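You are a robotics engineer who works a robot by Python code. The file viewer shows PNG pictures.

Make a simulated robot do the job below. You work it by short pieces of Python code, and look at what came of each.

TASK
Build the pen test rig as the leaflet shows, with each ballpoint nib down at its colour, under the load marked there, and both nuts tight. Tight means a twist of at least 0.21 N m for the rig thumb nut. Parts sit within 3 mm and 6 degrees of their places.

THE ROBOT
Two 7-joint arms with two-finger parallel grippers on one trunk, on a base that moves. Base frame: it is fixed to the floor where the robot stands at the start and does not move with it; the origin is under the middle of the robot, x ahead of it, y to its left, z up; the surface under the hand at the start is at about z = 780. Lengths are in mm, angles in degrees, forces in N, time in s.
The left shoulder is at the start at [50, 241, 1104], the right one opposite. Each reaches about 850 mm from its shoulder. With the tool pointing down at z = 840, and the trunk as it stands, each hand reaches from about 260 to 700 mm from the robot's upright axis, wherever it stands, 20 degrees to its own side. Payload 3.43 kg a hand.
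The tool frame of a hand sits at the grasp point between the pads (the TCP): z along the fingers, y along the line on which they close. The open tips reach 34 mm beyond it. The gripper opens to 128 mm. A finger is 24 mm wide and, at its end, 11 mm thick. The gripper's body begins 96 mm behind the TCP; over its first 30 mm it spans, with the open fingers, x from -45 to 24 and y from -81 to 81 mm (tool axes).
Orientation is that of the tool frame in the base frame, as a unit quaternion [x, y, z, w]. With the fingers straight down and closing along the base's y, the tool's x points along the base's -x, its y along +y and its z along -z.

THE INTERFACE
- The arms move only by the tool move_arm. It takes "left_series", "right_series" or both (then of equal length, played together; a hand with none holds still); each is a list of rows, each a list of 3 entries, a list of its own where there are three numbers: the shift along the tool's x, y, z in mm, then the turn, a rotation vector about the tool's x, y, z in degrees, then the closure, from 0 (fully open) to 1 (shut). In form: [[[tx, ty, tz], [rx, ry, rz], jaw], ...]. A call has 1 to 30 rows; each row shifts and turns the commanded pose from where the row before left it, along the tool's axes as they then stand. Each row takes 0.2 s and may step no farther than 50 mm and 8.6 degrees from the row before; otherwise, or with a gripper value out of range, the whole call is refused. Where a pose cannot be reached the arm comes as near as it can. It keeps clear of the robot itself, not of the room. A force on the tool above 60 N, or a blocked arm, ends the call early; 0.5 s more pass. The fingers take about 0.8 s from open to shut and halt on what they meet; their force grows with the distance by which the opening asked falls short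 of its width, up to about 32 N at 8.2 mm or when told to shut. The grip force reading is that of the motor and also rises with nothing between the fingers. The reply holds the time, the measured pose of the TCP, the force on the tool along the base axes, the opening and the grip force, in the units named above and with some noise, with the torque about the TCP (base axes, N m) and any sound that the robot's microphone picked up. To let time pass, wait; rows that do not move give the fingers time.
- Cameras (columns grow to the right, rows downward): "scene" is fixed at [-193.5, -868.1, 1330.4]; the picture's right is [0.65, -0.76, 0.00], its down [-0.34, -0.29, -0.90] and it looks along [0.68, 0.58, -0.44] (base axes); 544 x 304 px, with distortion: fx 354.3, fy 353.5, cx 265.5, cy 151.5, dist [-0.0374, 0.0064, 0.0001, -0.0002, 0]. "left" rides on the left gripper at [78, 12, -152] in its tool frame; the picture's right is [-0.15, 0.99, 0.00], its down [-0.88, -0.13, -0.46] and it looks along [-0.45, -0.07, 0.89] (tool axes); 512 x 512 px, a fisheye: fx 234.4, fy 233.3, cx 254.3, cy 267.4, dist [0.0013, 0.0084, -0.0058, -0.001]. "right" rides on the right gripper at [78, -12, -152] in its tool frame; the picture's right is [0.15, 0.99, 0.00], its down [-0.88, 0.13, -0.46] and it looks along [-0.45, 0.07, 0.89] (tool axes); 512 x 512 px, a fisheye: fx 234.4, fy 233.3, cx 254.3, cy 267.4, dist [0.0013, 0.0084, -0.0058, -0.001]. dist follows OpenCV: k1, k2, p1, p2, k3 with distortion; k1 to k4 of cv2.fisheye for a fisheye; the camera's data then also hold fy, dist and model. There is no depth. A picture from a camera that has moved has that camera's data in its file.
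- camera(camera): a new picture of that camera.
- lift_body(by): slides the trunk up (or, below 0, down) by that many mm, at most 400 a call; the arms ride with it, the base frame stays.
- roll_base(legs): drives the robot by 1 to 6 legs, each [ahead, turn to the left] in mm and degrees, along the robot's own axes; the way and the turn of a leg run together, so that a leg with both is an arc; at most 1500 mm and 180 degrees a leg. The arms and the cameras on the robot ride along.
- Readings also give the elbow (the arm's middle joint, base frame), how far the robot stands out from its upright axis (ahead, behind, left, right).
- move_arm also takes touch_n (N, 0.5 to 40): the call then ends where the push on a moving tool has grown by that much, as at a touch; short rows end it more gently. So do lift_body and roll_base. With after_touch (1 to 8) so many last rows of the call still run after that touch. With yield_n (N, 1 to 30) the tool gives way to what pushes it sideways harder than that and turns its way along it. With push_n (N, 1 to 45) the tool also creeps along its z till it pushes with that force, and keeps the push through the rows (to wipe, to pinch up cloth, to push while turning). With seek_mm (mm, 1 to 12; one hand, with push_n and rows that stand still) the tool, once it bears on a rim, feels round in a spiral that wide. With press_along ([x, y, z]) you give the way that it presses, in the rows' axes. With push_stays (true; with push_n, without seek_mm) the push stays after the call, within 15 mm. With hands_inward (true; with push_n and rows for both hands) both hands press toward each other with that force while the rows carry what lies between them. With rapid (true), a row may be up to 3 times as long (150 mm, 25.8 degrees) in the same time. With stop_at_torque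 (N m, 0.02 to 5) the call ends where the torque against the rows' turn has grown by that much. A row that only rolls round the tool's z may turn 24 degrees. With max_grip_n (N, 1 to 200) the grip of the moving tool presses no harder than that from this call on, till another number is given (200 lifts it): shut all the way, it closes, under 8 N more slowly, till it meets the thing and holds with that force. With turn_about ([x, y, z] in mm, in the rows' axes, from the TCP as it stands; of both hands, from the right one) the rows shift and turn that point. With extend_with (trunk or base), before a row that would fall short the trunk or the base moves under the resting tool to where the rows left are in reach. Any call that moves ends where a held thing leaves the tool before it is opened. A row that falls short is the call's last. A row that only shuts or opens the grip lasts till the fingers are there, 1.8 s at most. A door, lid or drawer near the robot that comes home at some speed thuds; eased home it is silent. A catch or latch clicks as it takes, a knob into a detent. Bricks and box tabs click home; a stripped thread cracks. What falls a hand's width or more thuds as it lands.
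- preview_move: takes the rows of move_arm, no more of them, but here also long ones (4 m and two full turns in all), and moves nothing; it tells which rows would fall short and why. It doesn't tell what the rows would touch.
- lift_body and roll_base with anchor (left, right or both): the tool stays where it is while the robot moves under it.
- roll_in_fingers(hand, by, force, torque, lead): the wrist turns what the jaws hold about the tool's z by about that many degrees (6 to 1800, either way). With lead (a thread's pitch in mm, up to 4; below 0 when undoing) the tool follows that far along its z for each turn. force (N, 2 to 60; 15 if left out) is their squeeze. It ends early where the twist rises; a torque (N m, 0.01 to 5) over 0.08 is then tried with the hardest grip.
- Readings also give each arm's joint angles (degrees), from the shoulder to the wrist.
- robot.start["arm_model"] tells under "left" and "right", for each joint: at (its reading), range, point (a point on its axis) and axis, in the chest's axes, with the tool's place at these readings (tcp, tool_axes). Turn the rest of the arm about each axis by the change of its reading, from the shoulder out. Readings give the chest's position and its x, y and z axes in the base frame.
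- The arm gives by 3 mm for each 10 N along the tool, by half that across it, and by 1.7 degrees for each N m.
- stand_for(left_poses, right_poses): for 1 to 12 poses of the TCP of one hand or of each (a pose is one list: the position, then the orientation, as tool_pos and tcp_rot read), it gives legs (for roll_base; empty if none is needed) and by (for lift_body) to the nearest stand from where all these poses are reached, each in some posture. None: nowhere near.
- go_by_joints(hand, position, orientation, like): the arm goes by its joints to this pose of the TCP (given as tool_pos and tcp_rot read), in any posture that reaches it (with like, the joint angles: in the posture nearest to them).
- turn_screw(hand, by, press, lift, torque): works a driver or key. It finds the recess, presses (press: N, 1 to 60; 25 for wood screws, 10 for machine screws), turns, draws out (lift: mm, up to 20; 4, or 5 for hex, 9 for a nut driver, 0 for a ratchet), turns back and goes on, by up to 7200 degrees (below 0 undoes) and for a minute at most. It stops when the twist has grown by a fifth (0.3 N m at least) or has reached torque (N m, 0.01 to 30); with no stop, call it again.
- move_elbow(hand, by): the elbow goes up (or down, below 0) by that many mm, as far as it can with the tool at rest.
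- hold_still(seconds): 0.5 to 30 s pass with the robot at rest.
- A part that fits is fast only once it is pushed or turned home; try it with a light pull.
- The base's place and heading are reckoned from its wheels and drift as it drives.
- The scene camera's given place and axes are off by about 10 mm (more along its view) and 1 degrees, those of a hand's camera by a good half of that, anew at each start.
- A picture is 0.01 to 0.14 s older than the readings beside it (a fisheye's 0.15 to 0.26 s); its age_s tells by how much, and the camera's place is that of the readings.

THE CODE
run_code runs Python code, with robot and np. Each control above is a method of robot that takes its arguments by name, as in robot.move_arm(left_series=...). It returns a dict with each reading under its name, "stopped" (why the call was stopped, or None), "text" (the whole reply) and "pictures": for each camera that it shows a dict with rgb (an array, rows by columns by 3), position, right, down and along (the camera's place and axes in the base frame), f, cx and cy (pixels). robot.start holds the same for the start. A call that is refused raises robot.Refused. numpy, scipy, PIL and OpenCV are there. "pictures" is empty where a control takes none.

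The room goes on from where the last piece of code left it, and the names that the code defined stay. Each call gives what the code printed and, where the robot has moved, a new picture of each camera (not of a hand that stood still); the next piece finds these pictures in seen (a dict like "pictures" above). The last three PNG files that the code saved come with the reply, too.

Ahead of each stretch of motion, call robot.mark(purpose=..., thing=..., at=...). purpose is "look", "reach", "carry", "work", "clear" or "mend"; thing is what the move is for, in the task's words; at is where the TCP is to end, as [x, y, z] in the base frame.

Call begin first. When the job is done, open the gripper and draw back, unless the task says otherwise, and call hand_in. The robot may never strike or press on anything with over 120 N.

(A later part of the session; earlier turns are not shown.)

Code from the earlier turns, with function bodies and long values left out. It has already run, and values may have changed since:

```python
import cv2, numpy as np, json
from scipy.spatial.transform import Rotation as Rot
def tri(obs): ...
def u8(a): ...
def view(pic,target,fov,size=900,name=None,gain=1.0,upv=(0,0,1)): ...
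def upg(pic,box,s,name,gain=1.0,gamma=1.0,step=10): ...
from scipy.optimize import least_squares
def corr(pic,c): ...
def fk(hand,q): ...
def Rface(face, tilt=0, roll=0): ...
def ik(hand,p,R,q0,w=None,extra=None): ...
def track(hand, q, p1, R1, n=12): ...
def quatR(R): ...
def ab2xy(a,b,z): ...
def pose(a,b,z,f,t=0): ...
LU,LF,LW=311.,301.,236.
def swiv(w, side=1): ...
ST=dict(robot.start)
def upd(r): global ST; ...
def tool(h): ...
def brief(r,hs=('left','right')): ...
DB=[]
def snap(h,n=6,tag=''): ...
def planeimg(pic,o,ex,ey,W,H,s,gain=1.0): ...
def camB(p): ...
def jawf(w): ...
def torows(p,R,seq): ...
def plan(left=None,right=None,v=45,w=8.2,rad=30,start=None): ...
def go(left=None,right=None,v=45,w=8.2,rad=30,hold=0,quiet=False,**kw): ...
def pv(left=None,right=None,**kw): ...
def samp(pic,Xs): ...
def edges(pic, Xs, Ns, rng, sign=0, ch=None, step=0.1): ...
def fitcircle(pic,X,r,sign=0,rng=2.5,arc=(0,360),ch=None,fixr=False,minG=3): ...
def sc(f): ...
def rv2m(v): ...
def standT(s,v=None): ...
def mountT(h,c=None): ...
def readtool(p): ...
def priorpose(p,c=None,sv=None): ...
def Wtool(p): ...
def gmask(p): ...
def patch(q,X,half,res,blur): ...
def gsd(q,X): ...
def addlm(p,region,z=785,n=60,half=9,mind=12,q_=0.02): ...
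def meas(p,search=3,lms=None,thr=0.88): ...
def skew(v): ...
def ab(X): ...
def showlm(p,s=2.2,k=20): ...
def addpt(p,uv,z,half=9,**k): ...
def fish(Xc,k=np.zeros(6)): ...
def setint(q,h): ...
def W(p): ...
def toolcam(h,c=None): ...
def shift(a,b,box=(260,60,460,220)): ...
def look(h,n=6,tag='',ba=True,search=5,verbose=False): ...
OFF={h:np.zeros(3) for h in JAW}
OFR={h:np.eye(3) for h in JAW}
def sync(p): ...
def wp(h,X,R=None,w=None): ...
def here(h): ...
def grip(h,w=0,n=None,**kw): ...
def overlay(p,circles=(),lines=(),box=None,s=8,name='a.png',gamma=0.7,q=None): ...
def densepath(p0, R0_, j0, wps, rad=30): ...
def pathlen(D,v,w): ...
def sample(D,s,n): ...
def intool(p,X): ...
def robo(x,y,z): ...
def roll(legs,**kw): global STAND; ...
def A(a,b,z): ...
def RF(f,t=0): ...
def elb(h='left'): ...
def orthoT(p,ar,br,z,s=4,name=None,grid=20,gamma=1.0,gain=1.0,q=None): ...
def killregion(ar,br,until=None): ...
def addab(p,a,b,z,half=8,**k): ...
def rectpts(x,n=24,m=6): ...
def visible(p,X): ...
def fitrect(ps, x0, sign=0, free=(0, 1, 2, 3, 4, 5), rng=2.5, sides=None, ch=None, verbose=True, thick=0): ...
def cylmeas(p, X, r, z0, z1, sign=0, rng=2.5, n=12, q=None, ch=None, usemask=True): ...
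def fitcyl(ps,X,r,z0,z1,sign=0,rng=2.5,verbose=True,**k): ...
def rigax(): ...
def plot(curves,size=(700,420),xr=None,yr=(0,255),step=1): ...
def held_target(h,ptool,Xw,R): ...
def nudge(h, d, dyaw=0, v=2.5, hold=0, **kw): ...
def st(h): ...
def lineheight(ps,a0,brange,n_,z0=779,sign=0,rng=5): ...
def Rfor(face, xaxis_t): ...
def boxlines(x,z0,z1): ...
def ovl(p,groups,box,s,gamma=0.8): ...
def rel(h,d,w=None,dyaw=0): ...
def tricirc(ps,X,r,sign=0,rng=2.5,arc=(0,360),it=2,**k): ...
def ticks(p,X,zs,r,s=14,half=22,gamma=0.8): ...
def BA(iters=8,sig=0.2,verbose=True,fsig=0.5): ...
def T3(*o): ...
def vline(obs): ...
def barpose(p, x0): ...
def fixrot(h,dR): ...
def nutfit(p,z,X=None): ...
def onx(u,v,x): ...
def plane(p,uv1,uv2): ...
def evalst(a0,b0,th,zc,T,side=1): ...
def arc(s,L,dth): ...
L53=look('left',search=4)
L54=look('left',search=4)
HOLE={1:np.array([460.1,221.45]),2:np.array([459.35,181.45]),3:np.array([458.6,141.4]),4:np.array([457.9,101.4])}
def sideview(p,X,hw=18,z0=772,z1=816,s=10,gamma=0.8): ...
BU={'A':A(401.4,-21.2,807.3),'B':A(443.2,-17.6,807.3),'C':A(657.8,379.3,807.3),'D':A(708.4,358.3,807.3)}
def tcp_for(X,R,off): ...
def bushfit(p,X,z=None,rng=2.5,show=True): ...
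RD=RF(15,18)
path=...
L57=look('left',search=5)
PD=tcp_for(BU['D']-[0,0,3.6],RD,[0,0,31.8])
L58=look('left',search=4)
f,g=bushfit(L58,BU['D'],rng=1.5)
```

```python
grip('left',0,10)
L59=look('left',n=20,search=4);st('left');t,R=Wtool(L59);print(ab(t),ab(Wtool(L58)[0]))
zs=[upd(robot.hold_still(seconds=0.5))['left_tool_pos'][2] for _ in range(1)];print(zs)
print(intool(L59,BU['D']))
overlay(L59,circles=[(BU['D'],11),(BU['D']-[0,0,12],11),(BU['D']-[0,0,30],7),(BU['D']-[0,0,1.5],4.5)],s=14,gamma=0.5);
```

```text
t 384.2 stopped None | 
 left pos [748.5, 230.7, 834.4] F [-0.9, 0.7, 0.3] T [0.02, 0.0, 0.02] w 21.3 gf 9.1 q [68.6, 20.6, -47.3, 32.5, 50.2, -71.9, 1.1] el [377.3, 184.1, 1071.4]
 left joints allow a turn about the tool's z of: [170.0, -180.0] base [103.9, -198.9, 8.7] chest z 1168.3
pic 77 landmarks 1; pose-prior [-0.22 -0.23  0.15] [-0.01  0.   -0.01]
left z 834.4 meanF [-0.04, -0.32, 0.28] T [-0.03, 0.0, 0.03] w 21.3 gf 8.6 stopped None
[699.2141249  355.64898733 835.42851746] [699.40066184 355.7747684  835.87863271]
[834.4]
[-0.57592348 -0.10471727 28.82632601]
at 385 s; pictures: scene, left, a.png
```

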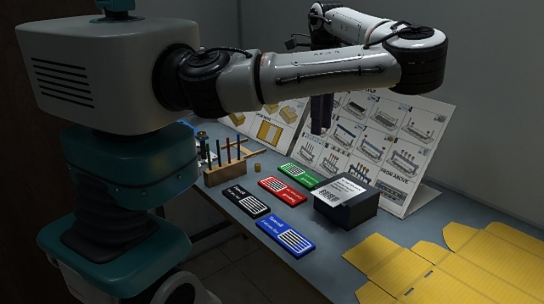

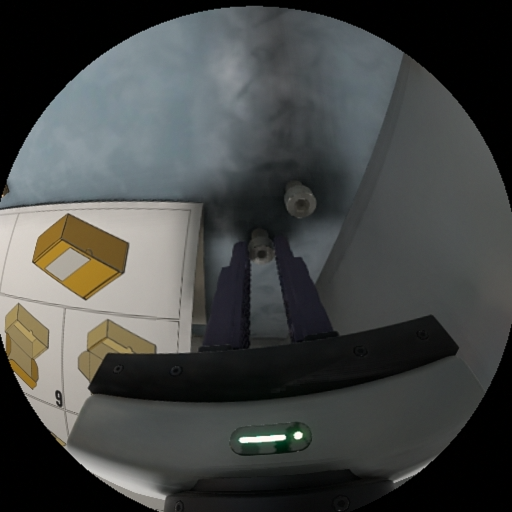

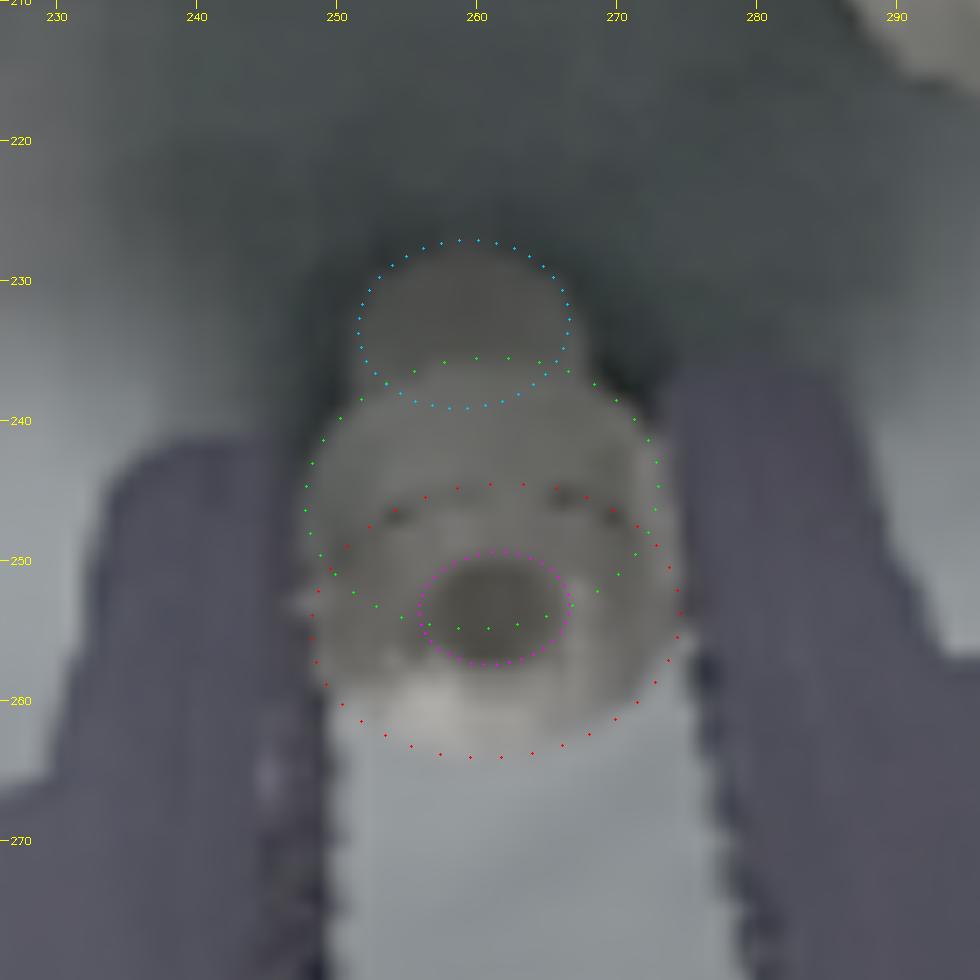

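```python
t,R=Wtool(L59);BT=np.array([-0.4,0.05,28.7]);BAX=R.T@np.array([0,0,-1.]);print(BAX,np.degrees(np.arcsin(BAX[:2])))
BASE=(135.5,-174.1,18.34)
def elbowroom(P,R,zc=1168):
    Rz=Rot.from_euler('z',BASE[2],degrees=True).as_matrix();S=np.array([BASE[0],BASE[1],zc])+Rz@[50,241,0]
    w=ab(P-LW*R[:,2]);r=swiv(Rz.T@(w-S))
    if r is None: return 'far'
    E,j1,j2,j3,j6,D=r;eb=S+E@Rz.T;v=(w-eb)/LF;j6=np.degrees(np.arccos(v@ab(R[:,2])))
    ok=(j1>0)&(j1<167)&(j2>-20)&(j3>-145)&(j3<0)&(j6<114);eb=eb[ok]
    dh=np.linalg.norm(eb-np.clip(eb,[150,416,995],[290,473,1015]),axis=1)
    return 'D %d elbow b max %d, handle min %d at %s'%(D,eb[:,1].max(),dh.min(),eb[np.argmin(dh)].round())
print(elbowroom(A(461.7,287,908),RF(0)))
for i in (1,2):
  for face,tilt in [(15,18),(45,18),(90,18),(0,0),(90,8)]:
    R_=RF(face,tilt);print(i,face,tilt,elbowroom(tcp_for(A(*HOLE[i],885),R_,BT),R_))
```

```text
[0.30989866 0.00155109 0.95076833] [18.05312338  0.08887097]
D 416 elbow b max 374, handle min 76 at [ 181.  350. 1054.]
1 15 18 D 304 elbow b max 379, handle min 69 at [ 139.  354. 1044.]
1 45 18 D 310 elbow b max 371, handle min 75 at [ 181.  346. 1045.]
1 90 18 D 361 elbow b max 348, handle min 100 at [ 240.  336. 1076.]
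1 0 0 D 383 elbow b max 367, handle min 81 at [ 202.  342. 1050.]
1 90 8 D 371 elbow b max 361, handle min 87 at [ 219.  334. 1047.]
2 15 18 D 288 elbow b max 374, handle min 72 at [ 165.  349. 1042.]
2 45 18 D 300 elbow b max 360, handle min 84 at [ 210.  336. 1043.]
2 90 18 D 354 elbow b max 333, handle min 116 at [ 266.  325. 1087.]
2 0 0 D 369 elbow b max 360, handle min 88 at [ 220.  334. 1048.]
2 90 8 D 360 elbow b max 350, handle min 96 at [ 240.  329. 1057.]
at 385 s; pictures: none, as the robot has not moved
```

```python
def Rplace(face,axis_t):
    # tool attitude with the held part's axis (tool frame, pointing down) upright, facing as given
    R0=RF(face,np.degrees(np.arctan2(axis_t[0],axis_t[2])));d=R0@axis_t;k=np.cross(d,[0,0,-1.])
    return rv2m(k)@R0
sync(L59)
RP=Rplace(90,BAX);print(RP@BAX)
def ptop(i,z,R=None,off=None): return tcp_for(A(*HOLE[i],z),RP if R is None else R,BT if off is None else off)
path=[rel('left',(-2,-1,40)),wp('left',A(560,280,945),RF(58,18)),wp('left',ptop(1,925),RP),wp('left',ptop(1,903.5),RP)]
pv(left=path)
robot.mark(purpose='carry',thing='guide bush',at=list(wp('left',ptop(1,882.4))[0]))
go(left=path,v=30,rad=15);elb()
L60=look('left',search=5);sync(L60)
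def bushnow(p,i,name='a.png',s=14):
    t,R=Wtool(p);top=t+R@BT;ax=R@BAX;bot=top+30*ax
    print('bottom',ab(bot).round(2),'minus hole',(ab(bot)[:2]-HOLE[i]).round(2),'lean',np.degrees(ab(ax)[:2]).round(2))
    overlay(p,circles=[(top,11),(top+12*ax,11),(bot,7),(top+1.5*ax,4.5),(A(*HOLE[i],870.4),7.5)],s=s,name=name);return ab(bot)
bushnow(L60,1);
```

```text
sync left tool ab [699.21 355.65 835.43] off [ 0.2  -2.17 -0.01] [-0.15 -0.01 -0.02]
[-0.  0. -1.]
every row is in reach
left err [-0.51 -2.83  0.23] [ 0.02  0.05 -0.1 ] rows 13
t 388.2 stopped None | 
 left pos [488.4, 127.7, 930.9] F [-0.2, 0.4, 0.3] T [-0.03, 0.01, -0.01] w 21.3 gf 7.9 q [74.7, 48.0, -74.4, 115.5, 69.4, -111.1, 133.7] el [296.7, 293.3, 1115.5]
 left joints allow a turn about the tool's z of: [310.0, -40.0] base [103.9, -198.9, 8.7] chest z 1168.3
elbow ab [ 243.  342. 1116.]
pic 78 landmarks 23; pose-prior [ 0.09 -0.23 -0.64] [0.   0.01 0.04]
sync left tool ab [459.57 210.67 930.95] off [-0.6  -3.51  0.28] [ 0.02  0.06 -0.23]
bottom [459.5  220.1  873.82] minus hole [-0.6  -1.35] lean [-0.1   0.16]
at 389 s; pictures: scene, left, a.png
```

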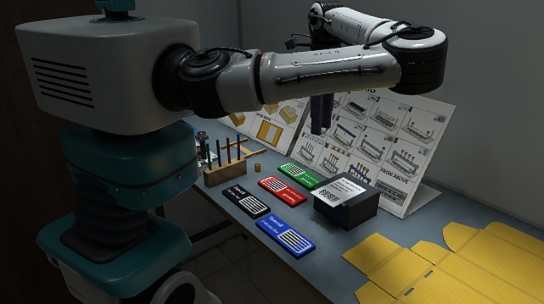

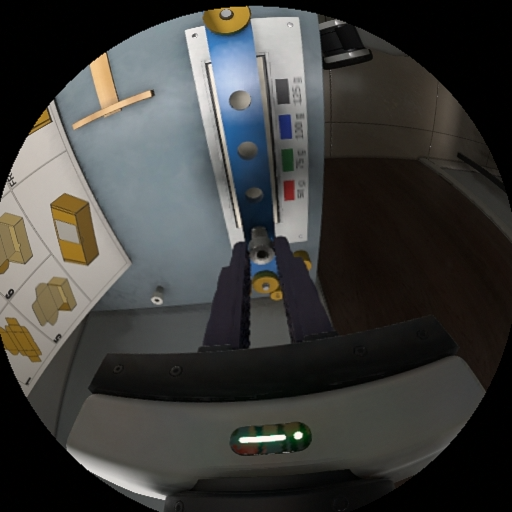

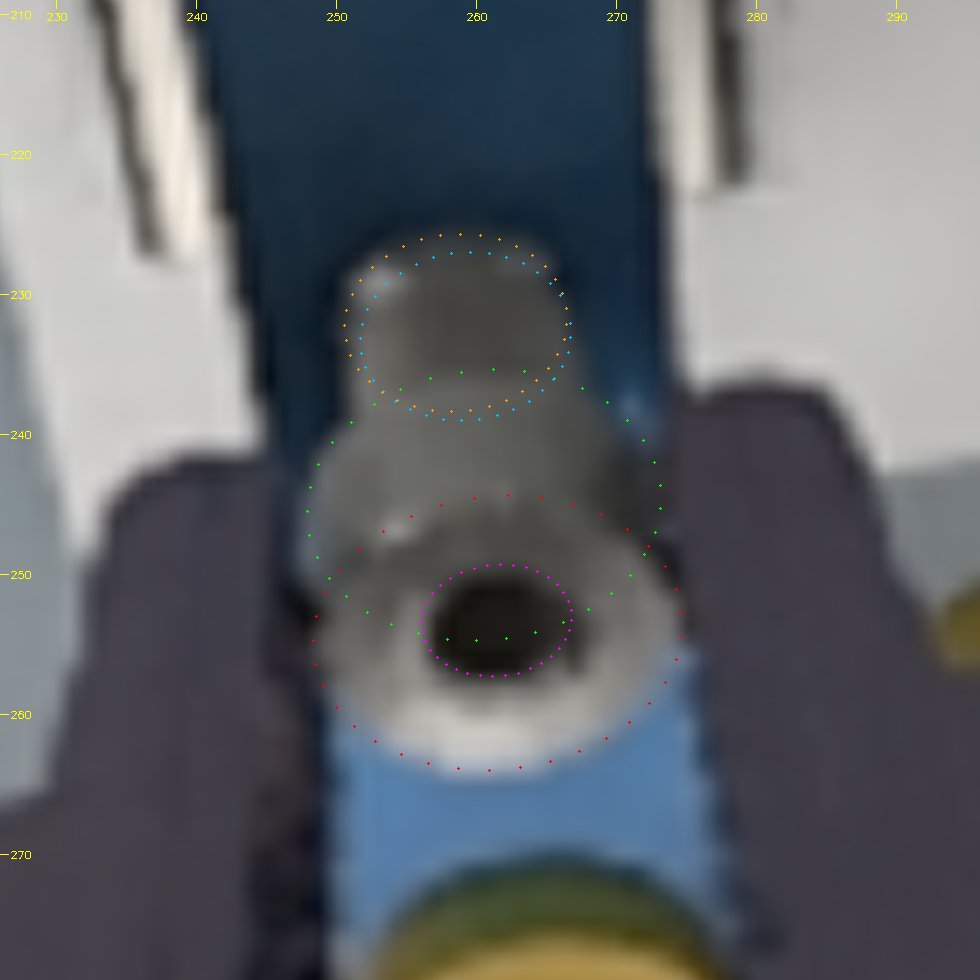

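```python
nudge('left',(0.3,0.6,-2.3),v=2.5,touch_n=4)
L61=look('left',search=4);sync(L61);st('left');bushnow(L61,1);
```

```text
pic 79 landmarks 23; pose-prior [-0.94 -0.73  0.4 ] [-0.    0.04  0.04]
sync left tool ab [459.73 212.15 928.38] off [-0.45 -2.48  0.01] [ 0.01  0.07 -0.25]
left z 927.9 meanF [0.1, -0.09, -0.35] T [-0.01, 0.02, -0.01] w 21.3 gf 8.9 stopped None
bottom [459.65 221.58 871.24] minus hole [-0.45  0.13] lean [-0.11  0.15]
at 390 s; pictures: scene, a.png
```

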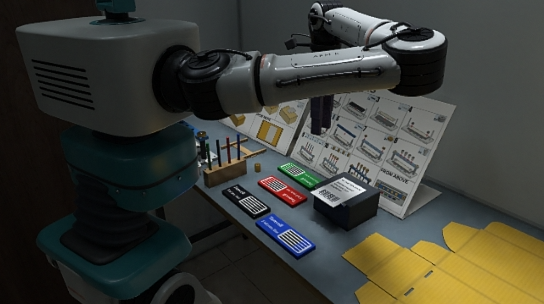

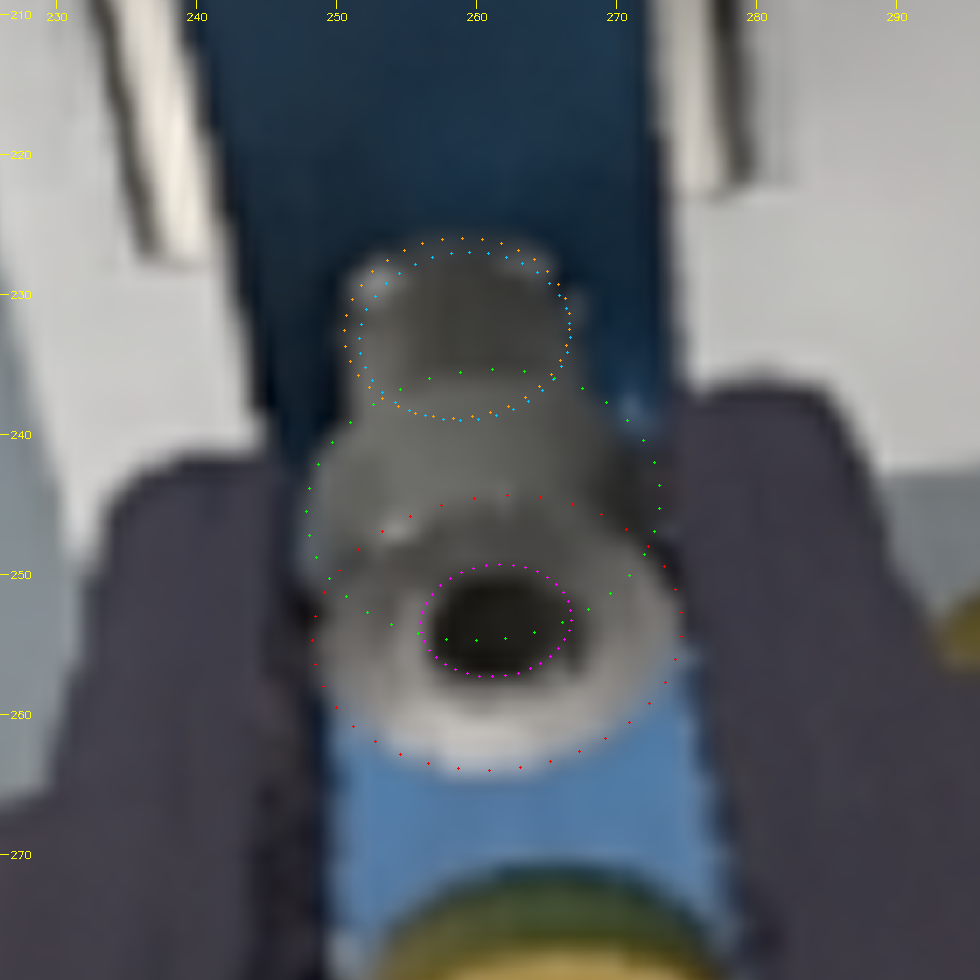

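```python
go(left=[rel('left',(0.35,-0.2,-1.5)),rel('left',(0.35,-0.2,-18.6))],v=2.5,rad=1,touch_n=4,quiet=True);print(ST['stopped'])
L62=look('left',search=4);st('left');bushnow(L62,1);
```

```text
None
pic 80 landmarks 21; pose-prior [-0.23 -1.07  0.57] [-0.02  0.03  0.06]
left z 909.5 meanF [-0.12, 0.02, -0.21] T [-0.07, -0.04, -0.02] w 21.3 gf 8.1 stopped None
bottom [460.43 221.65 852.94] minus hole [0.33 0.2 ] lean [-0.16  0.12]
at 392 s; pictures: scene, left, a.png
```

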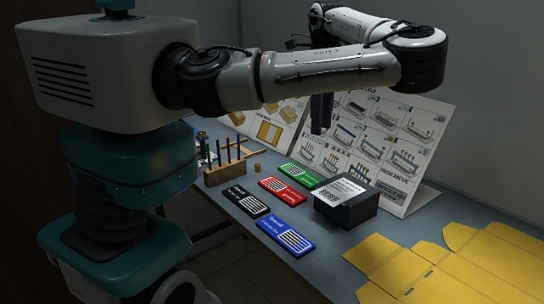

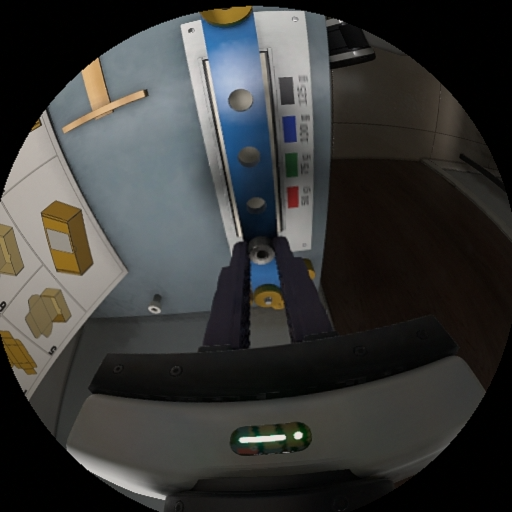

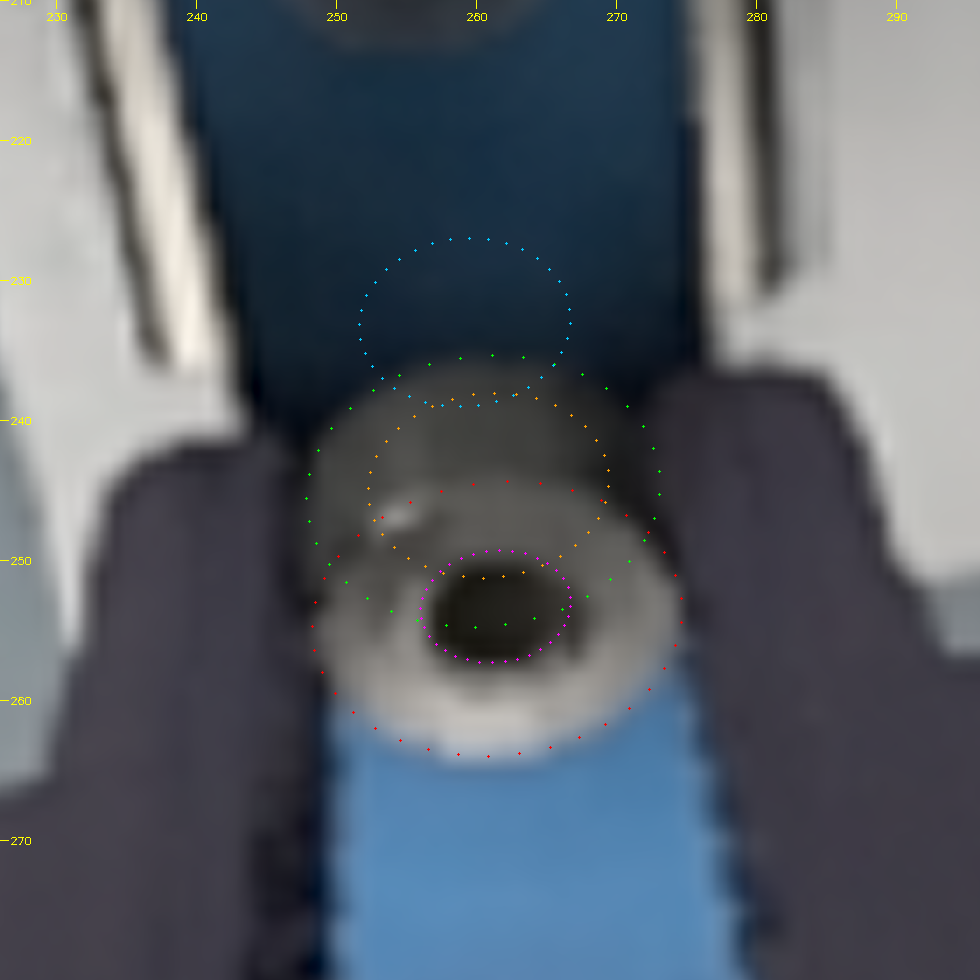

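```python
robot.mark(purpose='clear',thing='guide bush',at=list(rel('left',(0,0,25))[0]))
grip('left',35)
killregion((440,480),(205,238),until=len(DB)-1);killregion((645,670),(365,392),until=len(DB))
RC=RF(20,10);PC=tcp_for(BU['C']-[0,0,4.2],RC,[0,0,31.4]);print(ab(PC))
OFF['left']=np.array([0,-1.8,0.]);OFR['left']=np.eye(3)
path=[rel('left',(0,0,28),35),wp('left',A(560,290,930),RF(55,14),35),wp('left',PC+A(-4,-3,50),RC,35),wp('left',PC+[0,0,22],RC,35)]
pv(left=path)
robot.mark(purpose='reach',thing='guide bush',at=list(wp('left',PC)[0]))
go(left=path,v=35,rad=20);elb()
L63=look('left',search=5);sync(L63)
f,g=bushfit(L63,BU['C'])
overlay(L63,circles=[(BU['C'],11),(BU['C']-[0,0,12],11),(BU['C']-[0,0,30],7),(BU['C']-[0,0,1.5],4.5)],s=12,gamma=0.55);
```

```text
t 393.0 stopped None | 
 left pos [489.7, 129.3, 909.5] F [-0.6, 0.8, 0.1] T [0.02, 0.02, 0.01] w 35.4 gf 0.1 q [79.4, 48.9, -84.2, 114.9, 70.0, -104.0, 135.2] el [296.6, 297.4, 1132.6]
 left joints allow a turn about the tool's z of: [310.0, -40.0] base [103.9, -198.9, 8.7] chest z 1171.1
[652.67627639 377.43511712 834.92296344]
every row is in reach
left err [ 0.45 -1.8  -1.72] [-0.19 -0.16 -0.05] rows 12
t 395.8 stopped None | 
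 left pos [707.4, 259.1, 855.2] F [-0.2, -0.6, -0.1] T [0.01, -0.02, 0.03] w 35.4 gf 0.0 q [80.3, 29.7, -82.2, 36.9, 81.3, -75.0, 8.6] el [370.3, 220.5, 1116.0]
 left joints allow a turn about the tool's z of: [180.0, -160.0] base [103.9, -198.9, 8.7] chest z 1160.8
elbow ab [ 327.  283. 1116.]
pic 81 landmarks 2; pose-prior [-0.4   0.48  0.11] [0.02 0.02 0.01]
sync left tool ab [652.52 377.53 855.93] off [-0.09 -1.77 -1.  ] [-0.1  -0.23 -0.01]
flange [658.24 378.65 808.2 ] d 22.67 rms 0.35 tool [ 2.79 -0.79 47.99] | bore [657.62 377.68 808.2 ] d 9.48
at 396 s; pictures: scene, left, a.png
```

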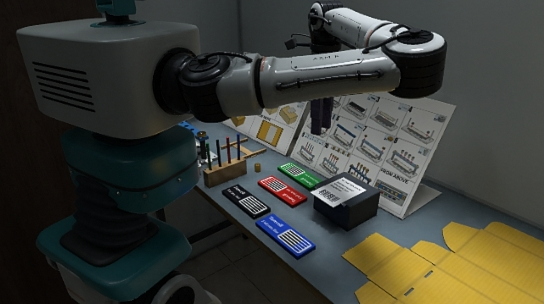

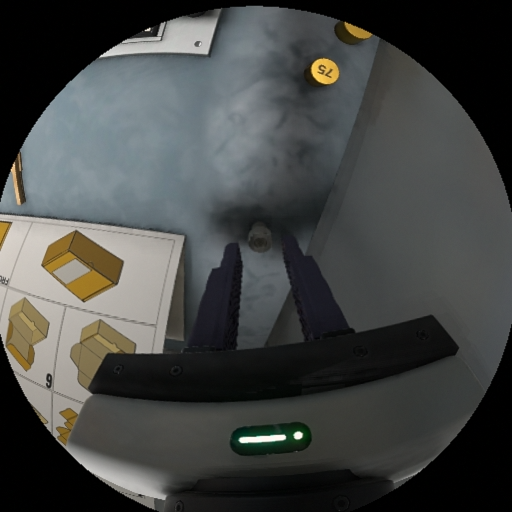

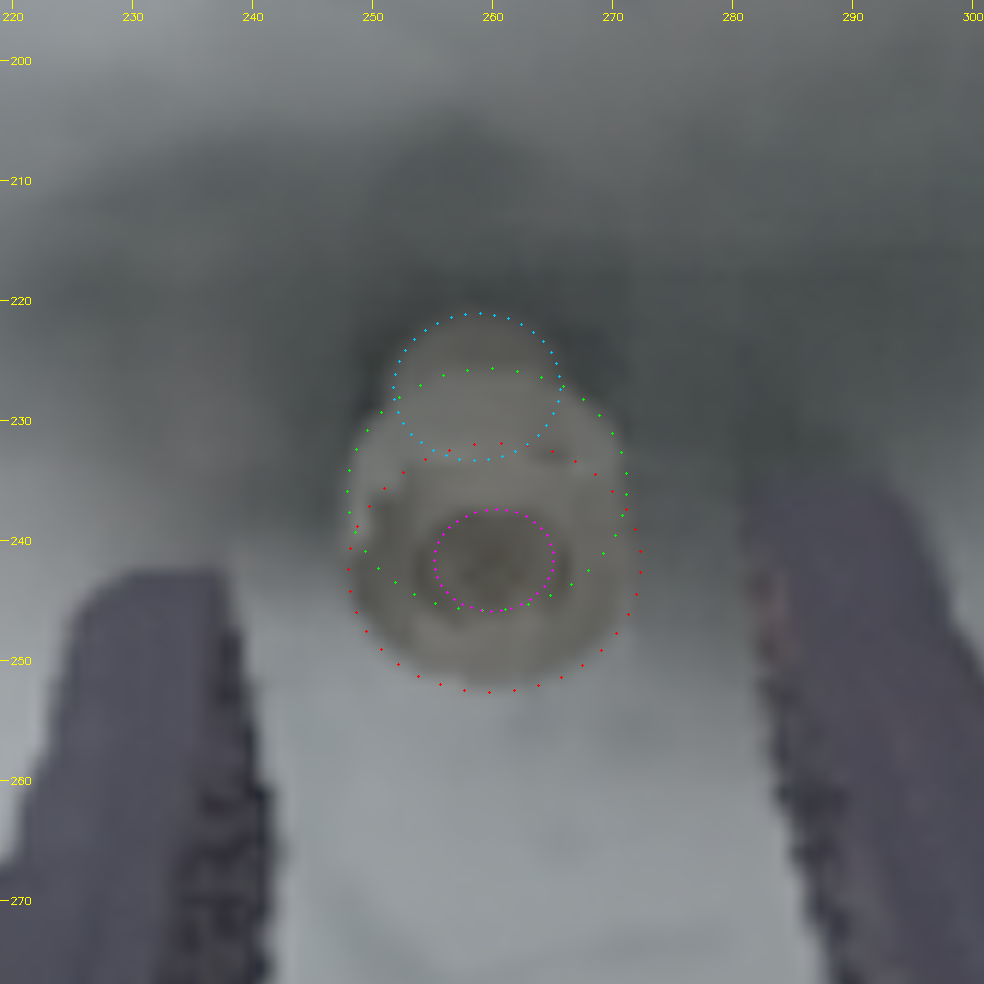

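```python
OFF['left'][2]=-0.2
go(left=[wp('left',PC+A(-0.2,-0.3,0),RC,35)],v=8,touch_n=4,quiet=True);print(ST['stopped'],ST['left_tool_pos'])
grip('left',0,10)
L64=look('left',n=12,search=4);st('left');t,R=Wtool(L64);print(ab(t))
def bushfit2(p,top,ax=None,free=(0,1),rng=1.6):
    # outline fit: far rim of the top, bore, near rim of the flange's foot and of the stem's foot; shifts the bush level
    q=W(p);top=np.array(top,float);ax=np.array([0,0,-1.]) if ax is None else ax
    d=top-q['position'];a0=np.degrees(np.arctan2(d[1],d[0]));sh=np.zeros(2)
    for it in range(3):
        rows=[];lab=[]
        for k,(dz,r,lo,hi,sg) in enumerate([(0,11,-60,61,0),(12,11,115,140,0),(12,11,220,245,0),(30,7,100,261,0),(1.5,4.4,0,360,1)]):
            an=np.radians(a0+np.arange(lo,hi,6.));N=np.stack([np.cos(an),np.sin(an),0*an],1)
            off,g=edges(q,top+np.r_[sh,0]+dz*ax+r*N,N,rng if it==0 else 1.0,sg);m=g>2
            rows+=[(n[0],n[1],o,min(gg,15)) for n,o,gg in zip(N[m],off[m],g[m])];lab+=[k]*m.sum()
        M=np.array(rows);lab=np.array(lab);s=least_squares(lambda x:(M[:,:2]@x-M[:,2])*np.sqrt(M[:,3]/15),np.zeros(2),loss='cauchy',f_scale=0.2);sh+=s.x
    res=M[:,2]-M[:,:2]@s.x
    print('bush shift',ab(np.r_[sh,0])[:2].round(2),'res',[(round(float(np.median(res[lab==k])),2),int((lab==k).sum())) if (lab==k).any() else None for k in range(5)],'in tool',intool(p,top+np.r_[sh,0]).round(2))
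    return top+np.r_[sh,0]
bushfit2(L59,BU['D']);bushfit2(L63,BU['C'])
X=bushfit2(L64,BU['C'])
overlay(L64,circles=[(X,11),(X-[0,0,12],11),(X-[0,0,30],7),(X-[0,0,1.5],4.5)],s=14,gamma=0.5);
```

```text
None [707.5, 256.1, 834.5]
t 399.4 stopped None | 
 left pos [707.2, 256.3, 834.7] F [0.1, -0.3, 0.1] T [-0.02, 0.01, -0.01] w 21.7 gf 9.2 q [78.3, 28.2, -82.0, 34.6, 80.5, -73.2, 8.1] el [371.8, 216.2, 1106.3]
 left joints allow a turn about the tool's z of: [180.0, -160.0] base [103.9, -198.9, 8.7] chest z 1160.8
pic 82 landmarks 2; pose-prior [-0.53  0.74 -0.14] [0.04 0.03 0.01]
left z 834.7 meanF [-0.38, -0.31, -0.17] T [0.0, -0.02, 0.03] w 21.7 gf 8.3 stopped None
[653.01152851 375.76410702 834.56655465]
bush shift [0.26 0.08] res [(-0.47, 20), (0.26, 5), (0.16, 5), (-0.27, 27), (-0.06, 60)] in tool [-1.   -0.09 29.03]
bush shift [-0.15 -0.17] res [(-0.19, 21), (-0.13, 5), (-0.14, 5), (-0.24, 27), (0.34, 44)] in tool [ 3.19 -0.12 47.9 ]
bush shift [ 0.62 -1.5 ] res [(-0.16, 21), (-0.06, 5), (-0.16, 5), (-0.35, 27), (-0.64, 32)] in tool [-1.18 -0.1  26.97]
at 400 s; pictures: scene, left, a.png
```

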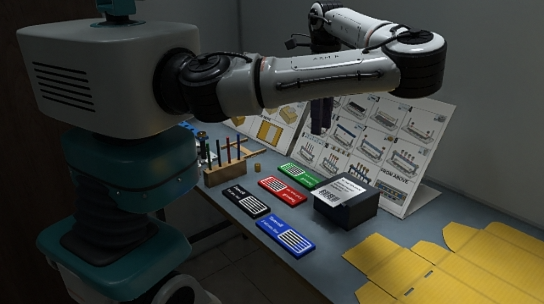

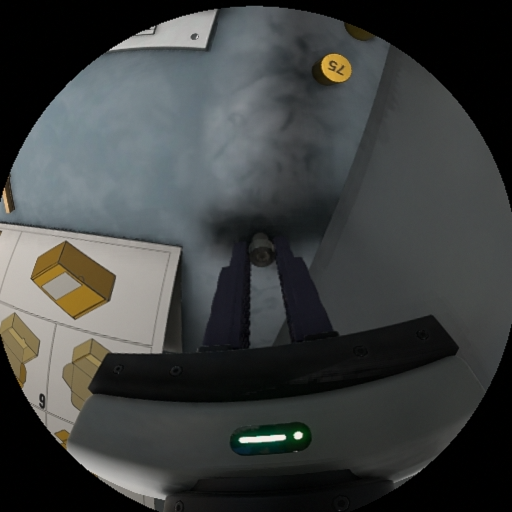

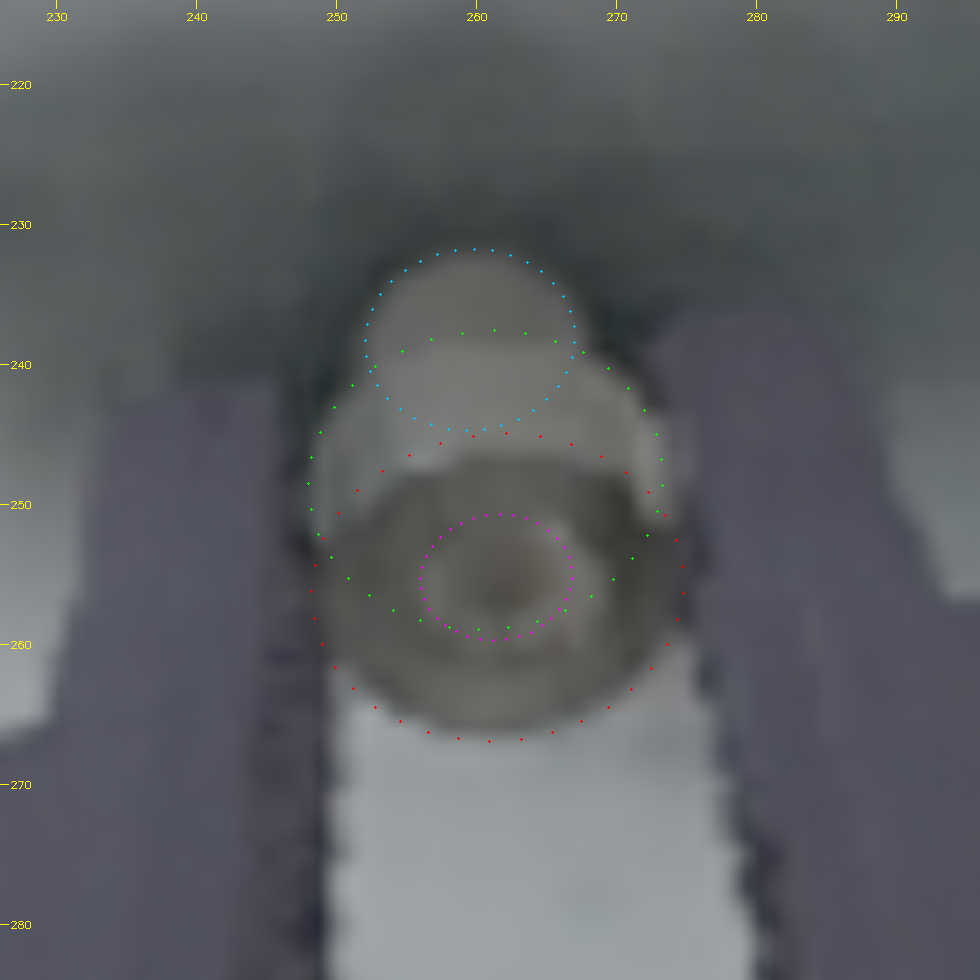

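```python
t,R=Wtool(L64);BT=intool(L64,X);BAX=R.T@np.array([0,0,-1.]);RP=Rplace(90,BAX)
OFF['left']=np.array([-0.3,-2.6,0.]);OFR['left']=np.eye(3)
path=[rel('left',(-2,-1,40)),wp('left',A(550,250,950),RF(60,10)),wp('left',ptop(2,928),RP),wp('left',ptop(2,903.5),RP)]
robot.mark(purpose='carry',thing='guide bush',at=list(wp('left',ptop(2,882.4))[0]))
go(left=path,v=30,rad=15);elb()
L65=look('left',search=5);sync(L65);b=bushnow(L65,2)
```

```text
left err [-0.08 -1.82 -0.57] [-0.27  0.23 -0.32] rows 13
t 403.0 stopped None | 
 left pos [482.7, 93.5, 929.3] F [-0.6, 1.0, -0.3] T [0.02, 0.01, -0.01] w 21.7 gf 8.7 q [83.4, 48.6, -82.6, 115.3, 80.8, -101.3, 136.7] el [300.6, 295.6, 1141.8]
 left joints allow a turn about the tool's z of: [310.0, -30.0] base [103.9, -198.9, 8.7] chest z 1163.9
elbow ab [ 246.  345. 1142.]
pic 83 landmarks 21; pose-prior [ 0.02 -0.4   0.43] [ 0.02  0.   -0.02]
sync left tool ab [459.82 175.88 929.39] off [ 0.14 -2.42 -0.48] [-0.34  0.13 -0.36]
bottom [459.72 181.3  872.99] minus hole [ 0.37 -0.15] lean [-0.07 -0.36]
at 403 s; pictures: scene, left, a.png
```

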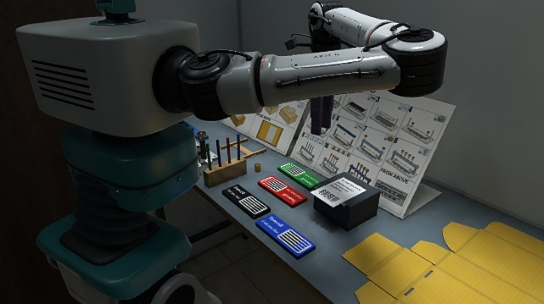

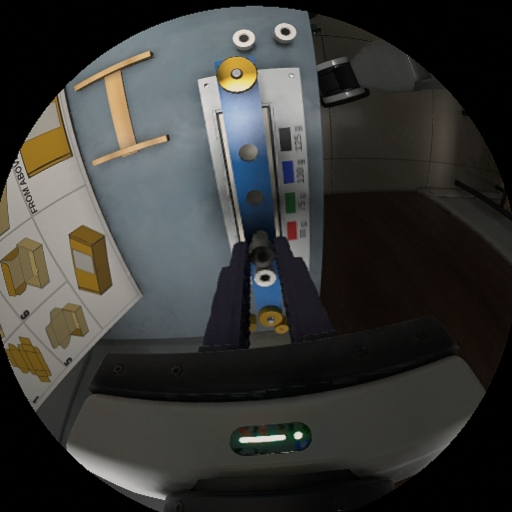

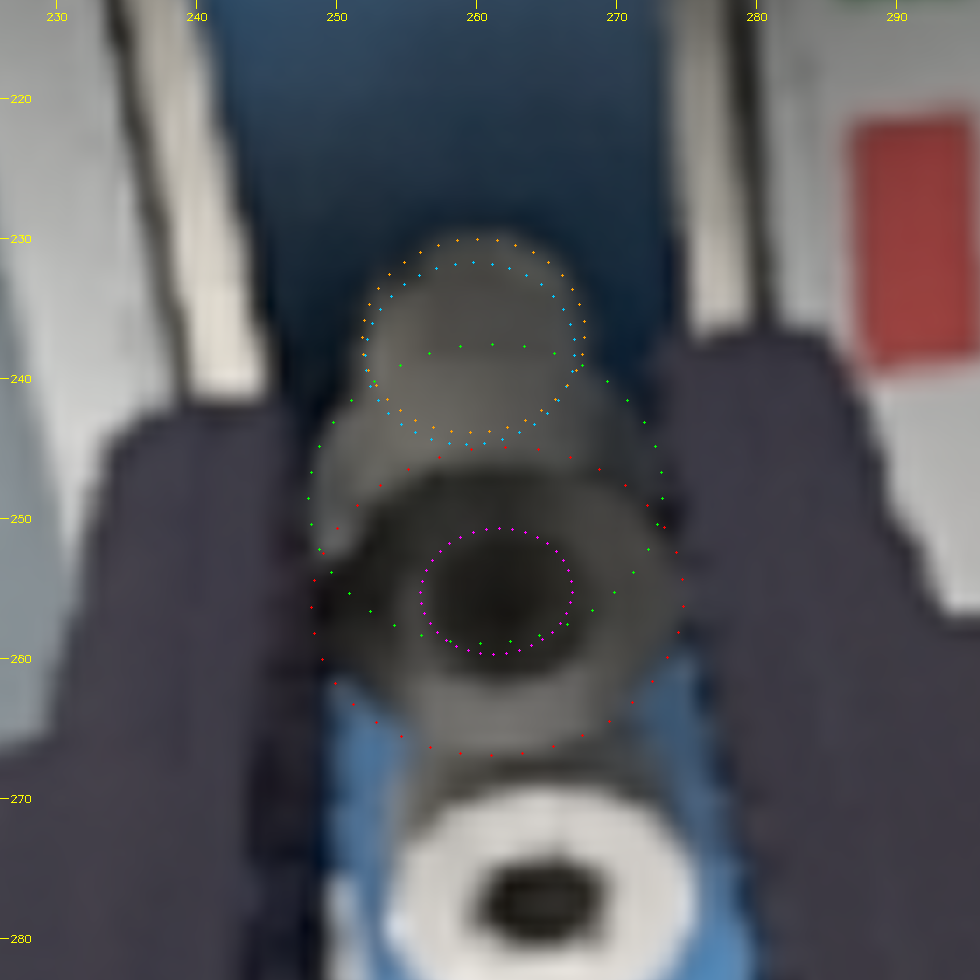

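```python
go(left=[rel('left',(-0.4,-0.15,-1.5)),rel('left',(-0.4,-0.15,-20.4))],v=2.5,rad=1,touch_n=4,quiet=True);print(ST['stopped'])
L66=look('left',search=4);st('left');bushnow(L66,2);
for nm in 'AB':
    ps=[p for p in (L65,L66,DB[24],DB[25],DB[49],DB[50],L53,L54) if visible(p,BU[nm][None]).all()]
    print(nm,[p['id'] for p in ps]);tricirc(ps,BU[nm],11,-1,1.5)
```

```text
None
pic 84 landmarks 19; pose-prior [ 0.11 -0.24 -0.18] [ 0.02  0.   -0.04]
left z 910.2 meanF [-0.12, 0.14, -0.18] T [0.01, -0.01, -0.01] w 21.7 gf 8.8 stopped None
bottom [458.87 181.64 853.09] minus hole [-0.48  0.19] lean [-0.11 -0.34]
A [83, 84, 24, 25, 49, 50, 71, 72]
circle ab [401.19 -21.29 808.34] d [np.float64(21.78), np.float64(21.92), np.float64(22.05), np.float64(22.05), np.float64(22.0), np.float64(22.0), np.float64(22.27), np.float64(21.78)] res [[-0.1, 0.1], [-0.2, 0.2], [-0.2, -0.0], [-0.2, -0.0], [0.2, -0.1], [0.2, -0.1], [-0.1, -0.1], [-0.1, -0.1]]
B [83, 84, 24, 25, 49, 50, 71, 72]
circle ab [443.17 -17.45 808.26] d [np.float64(21.81), np.float64(21.81), np.float64(21.97), np.float64(21.98), np.float64(21.9), np.float64(21.9), np.float64(22.43), np.float64(21.89)] res [[-0.0, 0.1], [-0.1, 0.2], [-0.2, -0.0], [-0.2, -0.0], [0.1, -0.0], [0.1, -0.0], [-0.1, -0.0], [-0.1, -0.1]]
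at 406 s; pictures: scene, left, a.png
```

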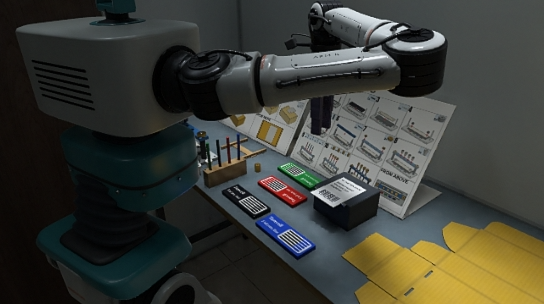

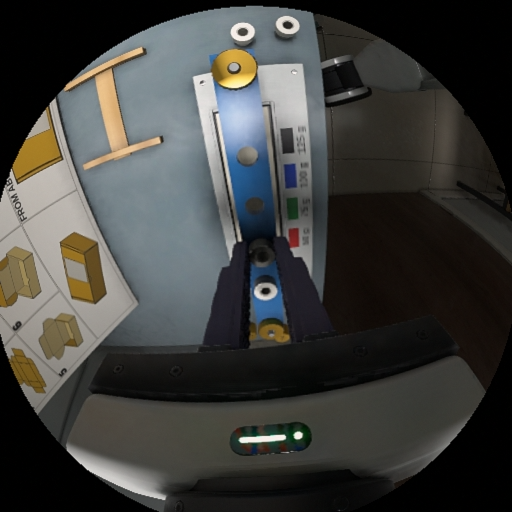

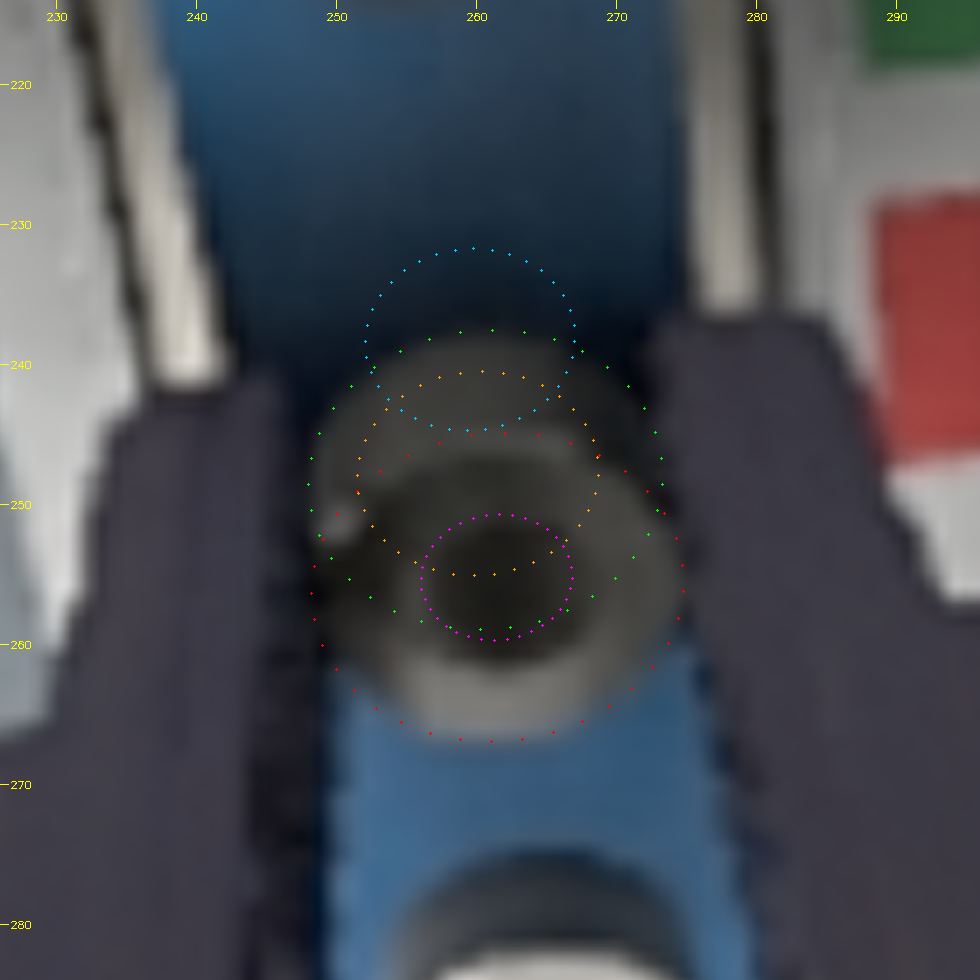

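```python
robot.mark(purpose='clear',thing='guide bush',at=list(rel('left',(0,0,25))[0]))
grip('left',33)
killregion((440,480),(165,198),until=len(DB)-1)
BU['A']=A(401.2,-21.3,808.2);BU['B']=A(443.2,-17.45,808.2)
RA=RF(40);PA=BU['A']+[0,0,25.7]
OFF['left']=np.array([-0.3,-2.2,0.]);OFR['left']=np.eye(3)
path=[rel('left',(0,0,30),33),wp('left',A(415,10,940),RF(45),34),wp('left',PA+[0,0,75],RA,34),wp('left',PA+[0,0,22],RA,34)]
pv(left=path)
robot.mark(purpose='reach',thing='guide bush',at=list(wp('left',PA)[0]))
go(left=path,v=35,rad=20);elb()
L67=look('left',search=5);sync(L67)
X=bushfit2(L67,BU['A'])
overlay(L67,circles=[(X,11),(X-[0,0,12],11),(X-[0,0,30],7),(X-[0,0,1.5],4.5)],s=8,gamma=0.55);
```

```text
t 407.0 stopped None | 
 left pos [481.3, 94.2, 910.3] F [-0.2, 0.1, 1.2] T [0.01, 0.01, -0.02] w 33.3 gf 0.1 q [81.1, 48.7, -83.8, 115.2, 78.3, -99.3, 136.6] el [299.6, 295.8, 1132.5]
 left joints allow a turn about the tool's z of: [310.0, -30.0] base [103.9, -198.9, 8.7] chest z 1163.8
every row is in reach
left err [-0.92  0.01  0.2 ] [ 0.11  0.03 -0.26] rows 11
t 409.9 stopped None | 
 left pos [391.2, -89.3, 856.1] F [0.2, -0.3, 0.3] T [0.05, -0.01, -0.01] w 33.3 gf 0.1 q [74.7, 27.1, -90.6, 125.6, 74.6, -91.9, 119.5] el [367.9, 211.1, 1086.3]
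 left joints allow a turn about the tool's z of: [290.0, -60.0] base [103.9, -198.9, 8.7] chest z 1163.1
elbow ab [ 327.  273. 1086.]
pic 85 landmarks 15; pose-prior [-0.24 -0.04 -0.23] [-0.   -0.01 -0.04]
sync left tool ab [400.76 -19.45 855.96] off [-0.36 -0.31  0.06] [ 0.15  0.02 -0.4 ]
bush shift [0.33 0.01] res [(-0.21, 21), (-0.18, 5), (-0.11, 5), (-0.05, 27), (0.05, 41)] in tool [ 0.63 -2.02 47.75]
at 410 s; pictures: scene, left, a.png
```

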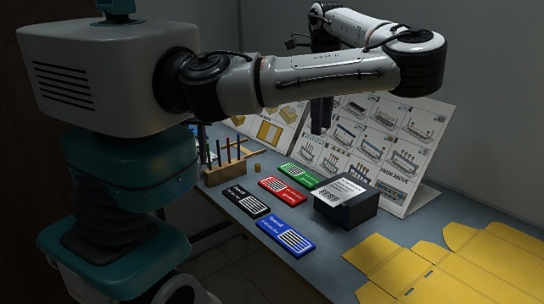

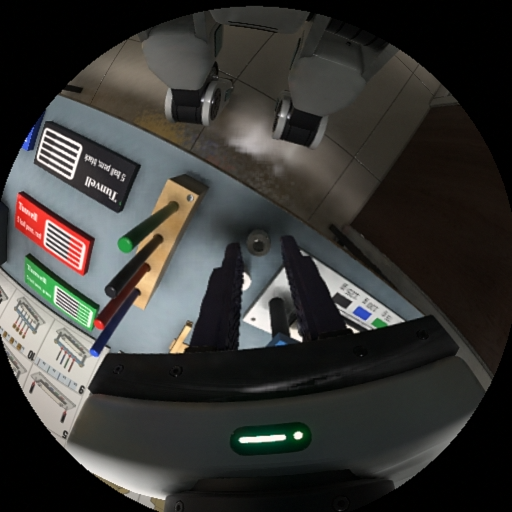

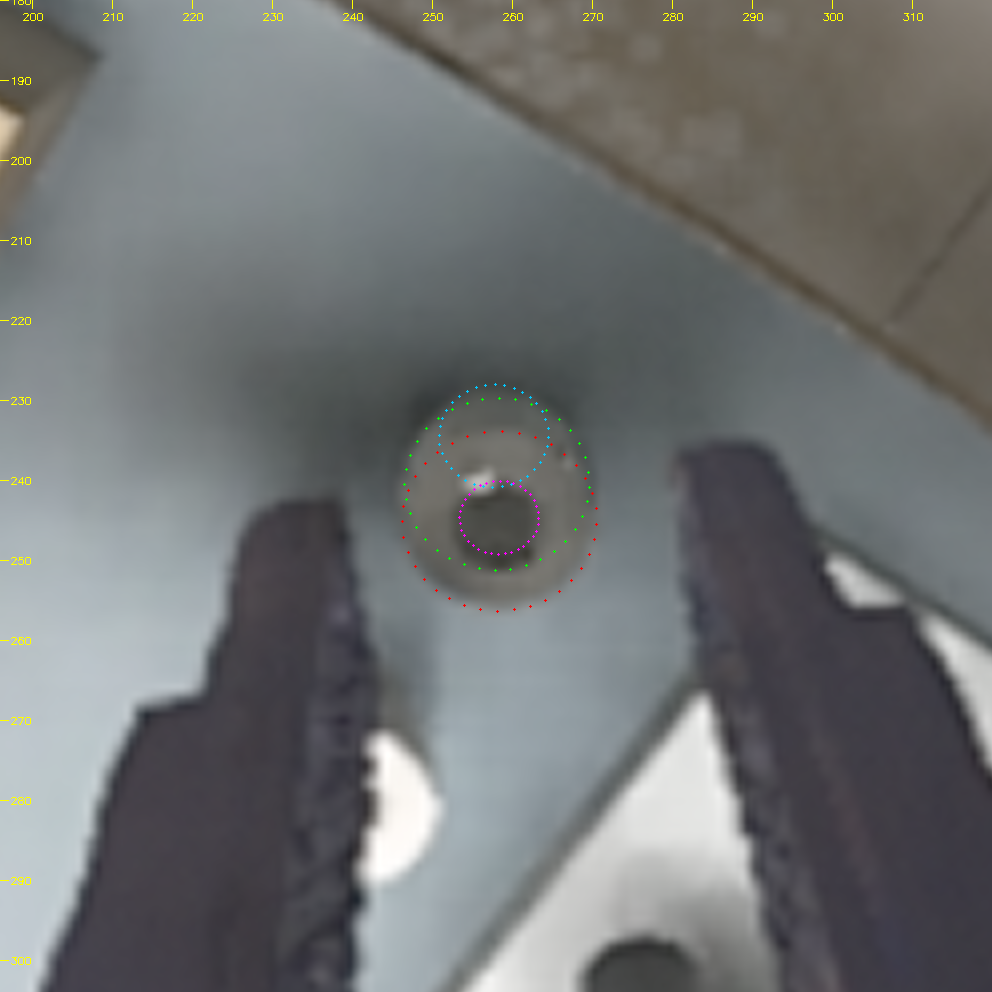

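```python
OFF['left']=np.array([-0.2,-0.8,0.])
go(left=[wp('left',PA+A(0.2,0,12),RA,33),wp('left',PA+A(0.2,0,0),RA,33)],v=8,rad=5,touch_n=4,quiet=True);print(ST['stopped'],ST['left_tool_pos'])
L68=look('left',search=4);X=bushfit2(L68,BU['A'])
if abs(intool(L68,X)[1])<2.0 and abs(intool(L68,X)[0])<3 and not ST['stopped']:
    grip('left',0,10)
    L69=look('left',n=10,search=4);st('left');X=bushfit2(L69,X)
    overlay(L69,circles=[(X,11),(X-[0,0,12],11),(X-[0,0,30],7),(X-[0,0,1.5],4.5)],s=14,gamma=0.5);
```

```text
None [391.1, -91.5, 834.0]
pic 86 landmarks 15; pose-prior [0.33 0.11 0.05] [-0.01 -0.01  0.02]
bush shift [-0.25  0.07] res [(-0.08, 21), (-0.37, 5), (-0.11, 5), (-0.1, 23), (0.45, 41)] in tool [-0.05 -0.02 26.26]
t 413.6 stopped None | 
 left pos [391.3, -91.2, 833.5] F [-0.3, 0.9, 0.7] T [-0.03, 0.02, 0.03] w 21.1 gf 8.7 q [72.4, 26.8, -92.6, 124.1, 71.1, -90.2, 119.3] el [363.9, 207.3, 1075.0]
 left joints allow a turn about the tool's z of: [290.0, -60.0] base [103.9, -198.9, 8.7] chest z 1163.1
pic 87 landmarks 12; pose-prior [-0.16  0.13  0.29] [-0.01 -0.01 -0.01]
left z 833.5 meanF [0.08, 0.16, -0.2] T [-0.02, 0.01, -0.01] w 21.0 gf 8.6 stopped None
bush shift [-0.04  0.07] res [(-0.23, 21), (0.01, 5), (-0.15, 5), (-0.42, 27), (0.04, 51)] in tool [-0.02 -0.   25.74]
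at 414 s; pictures: scene, left, a.png
```

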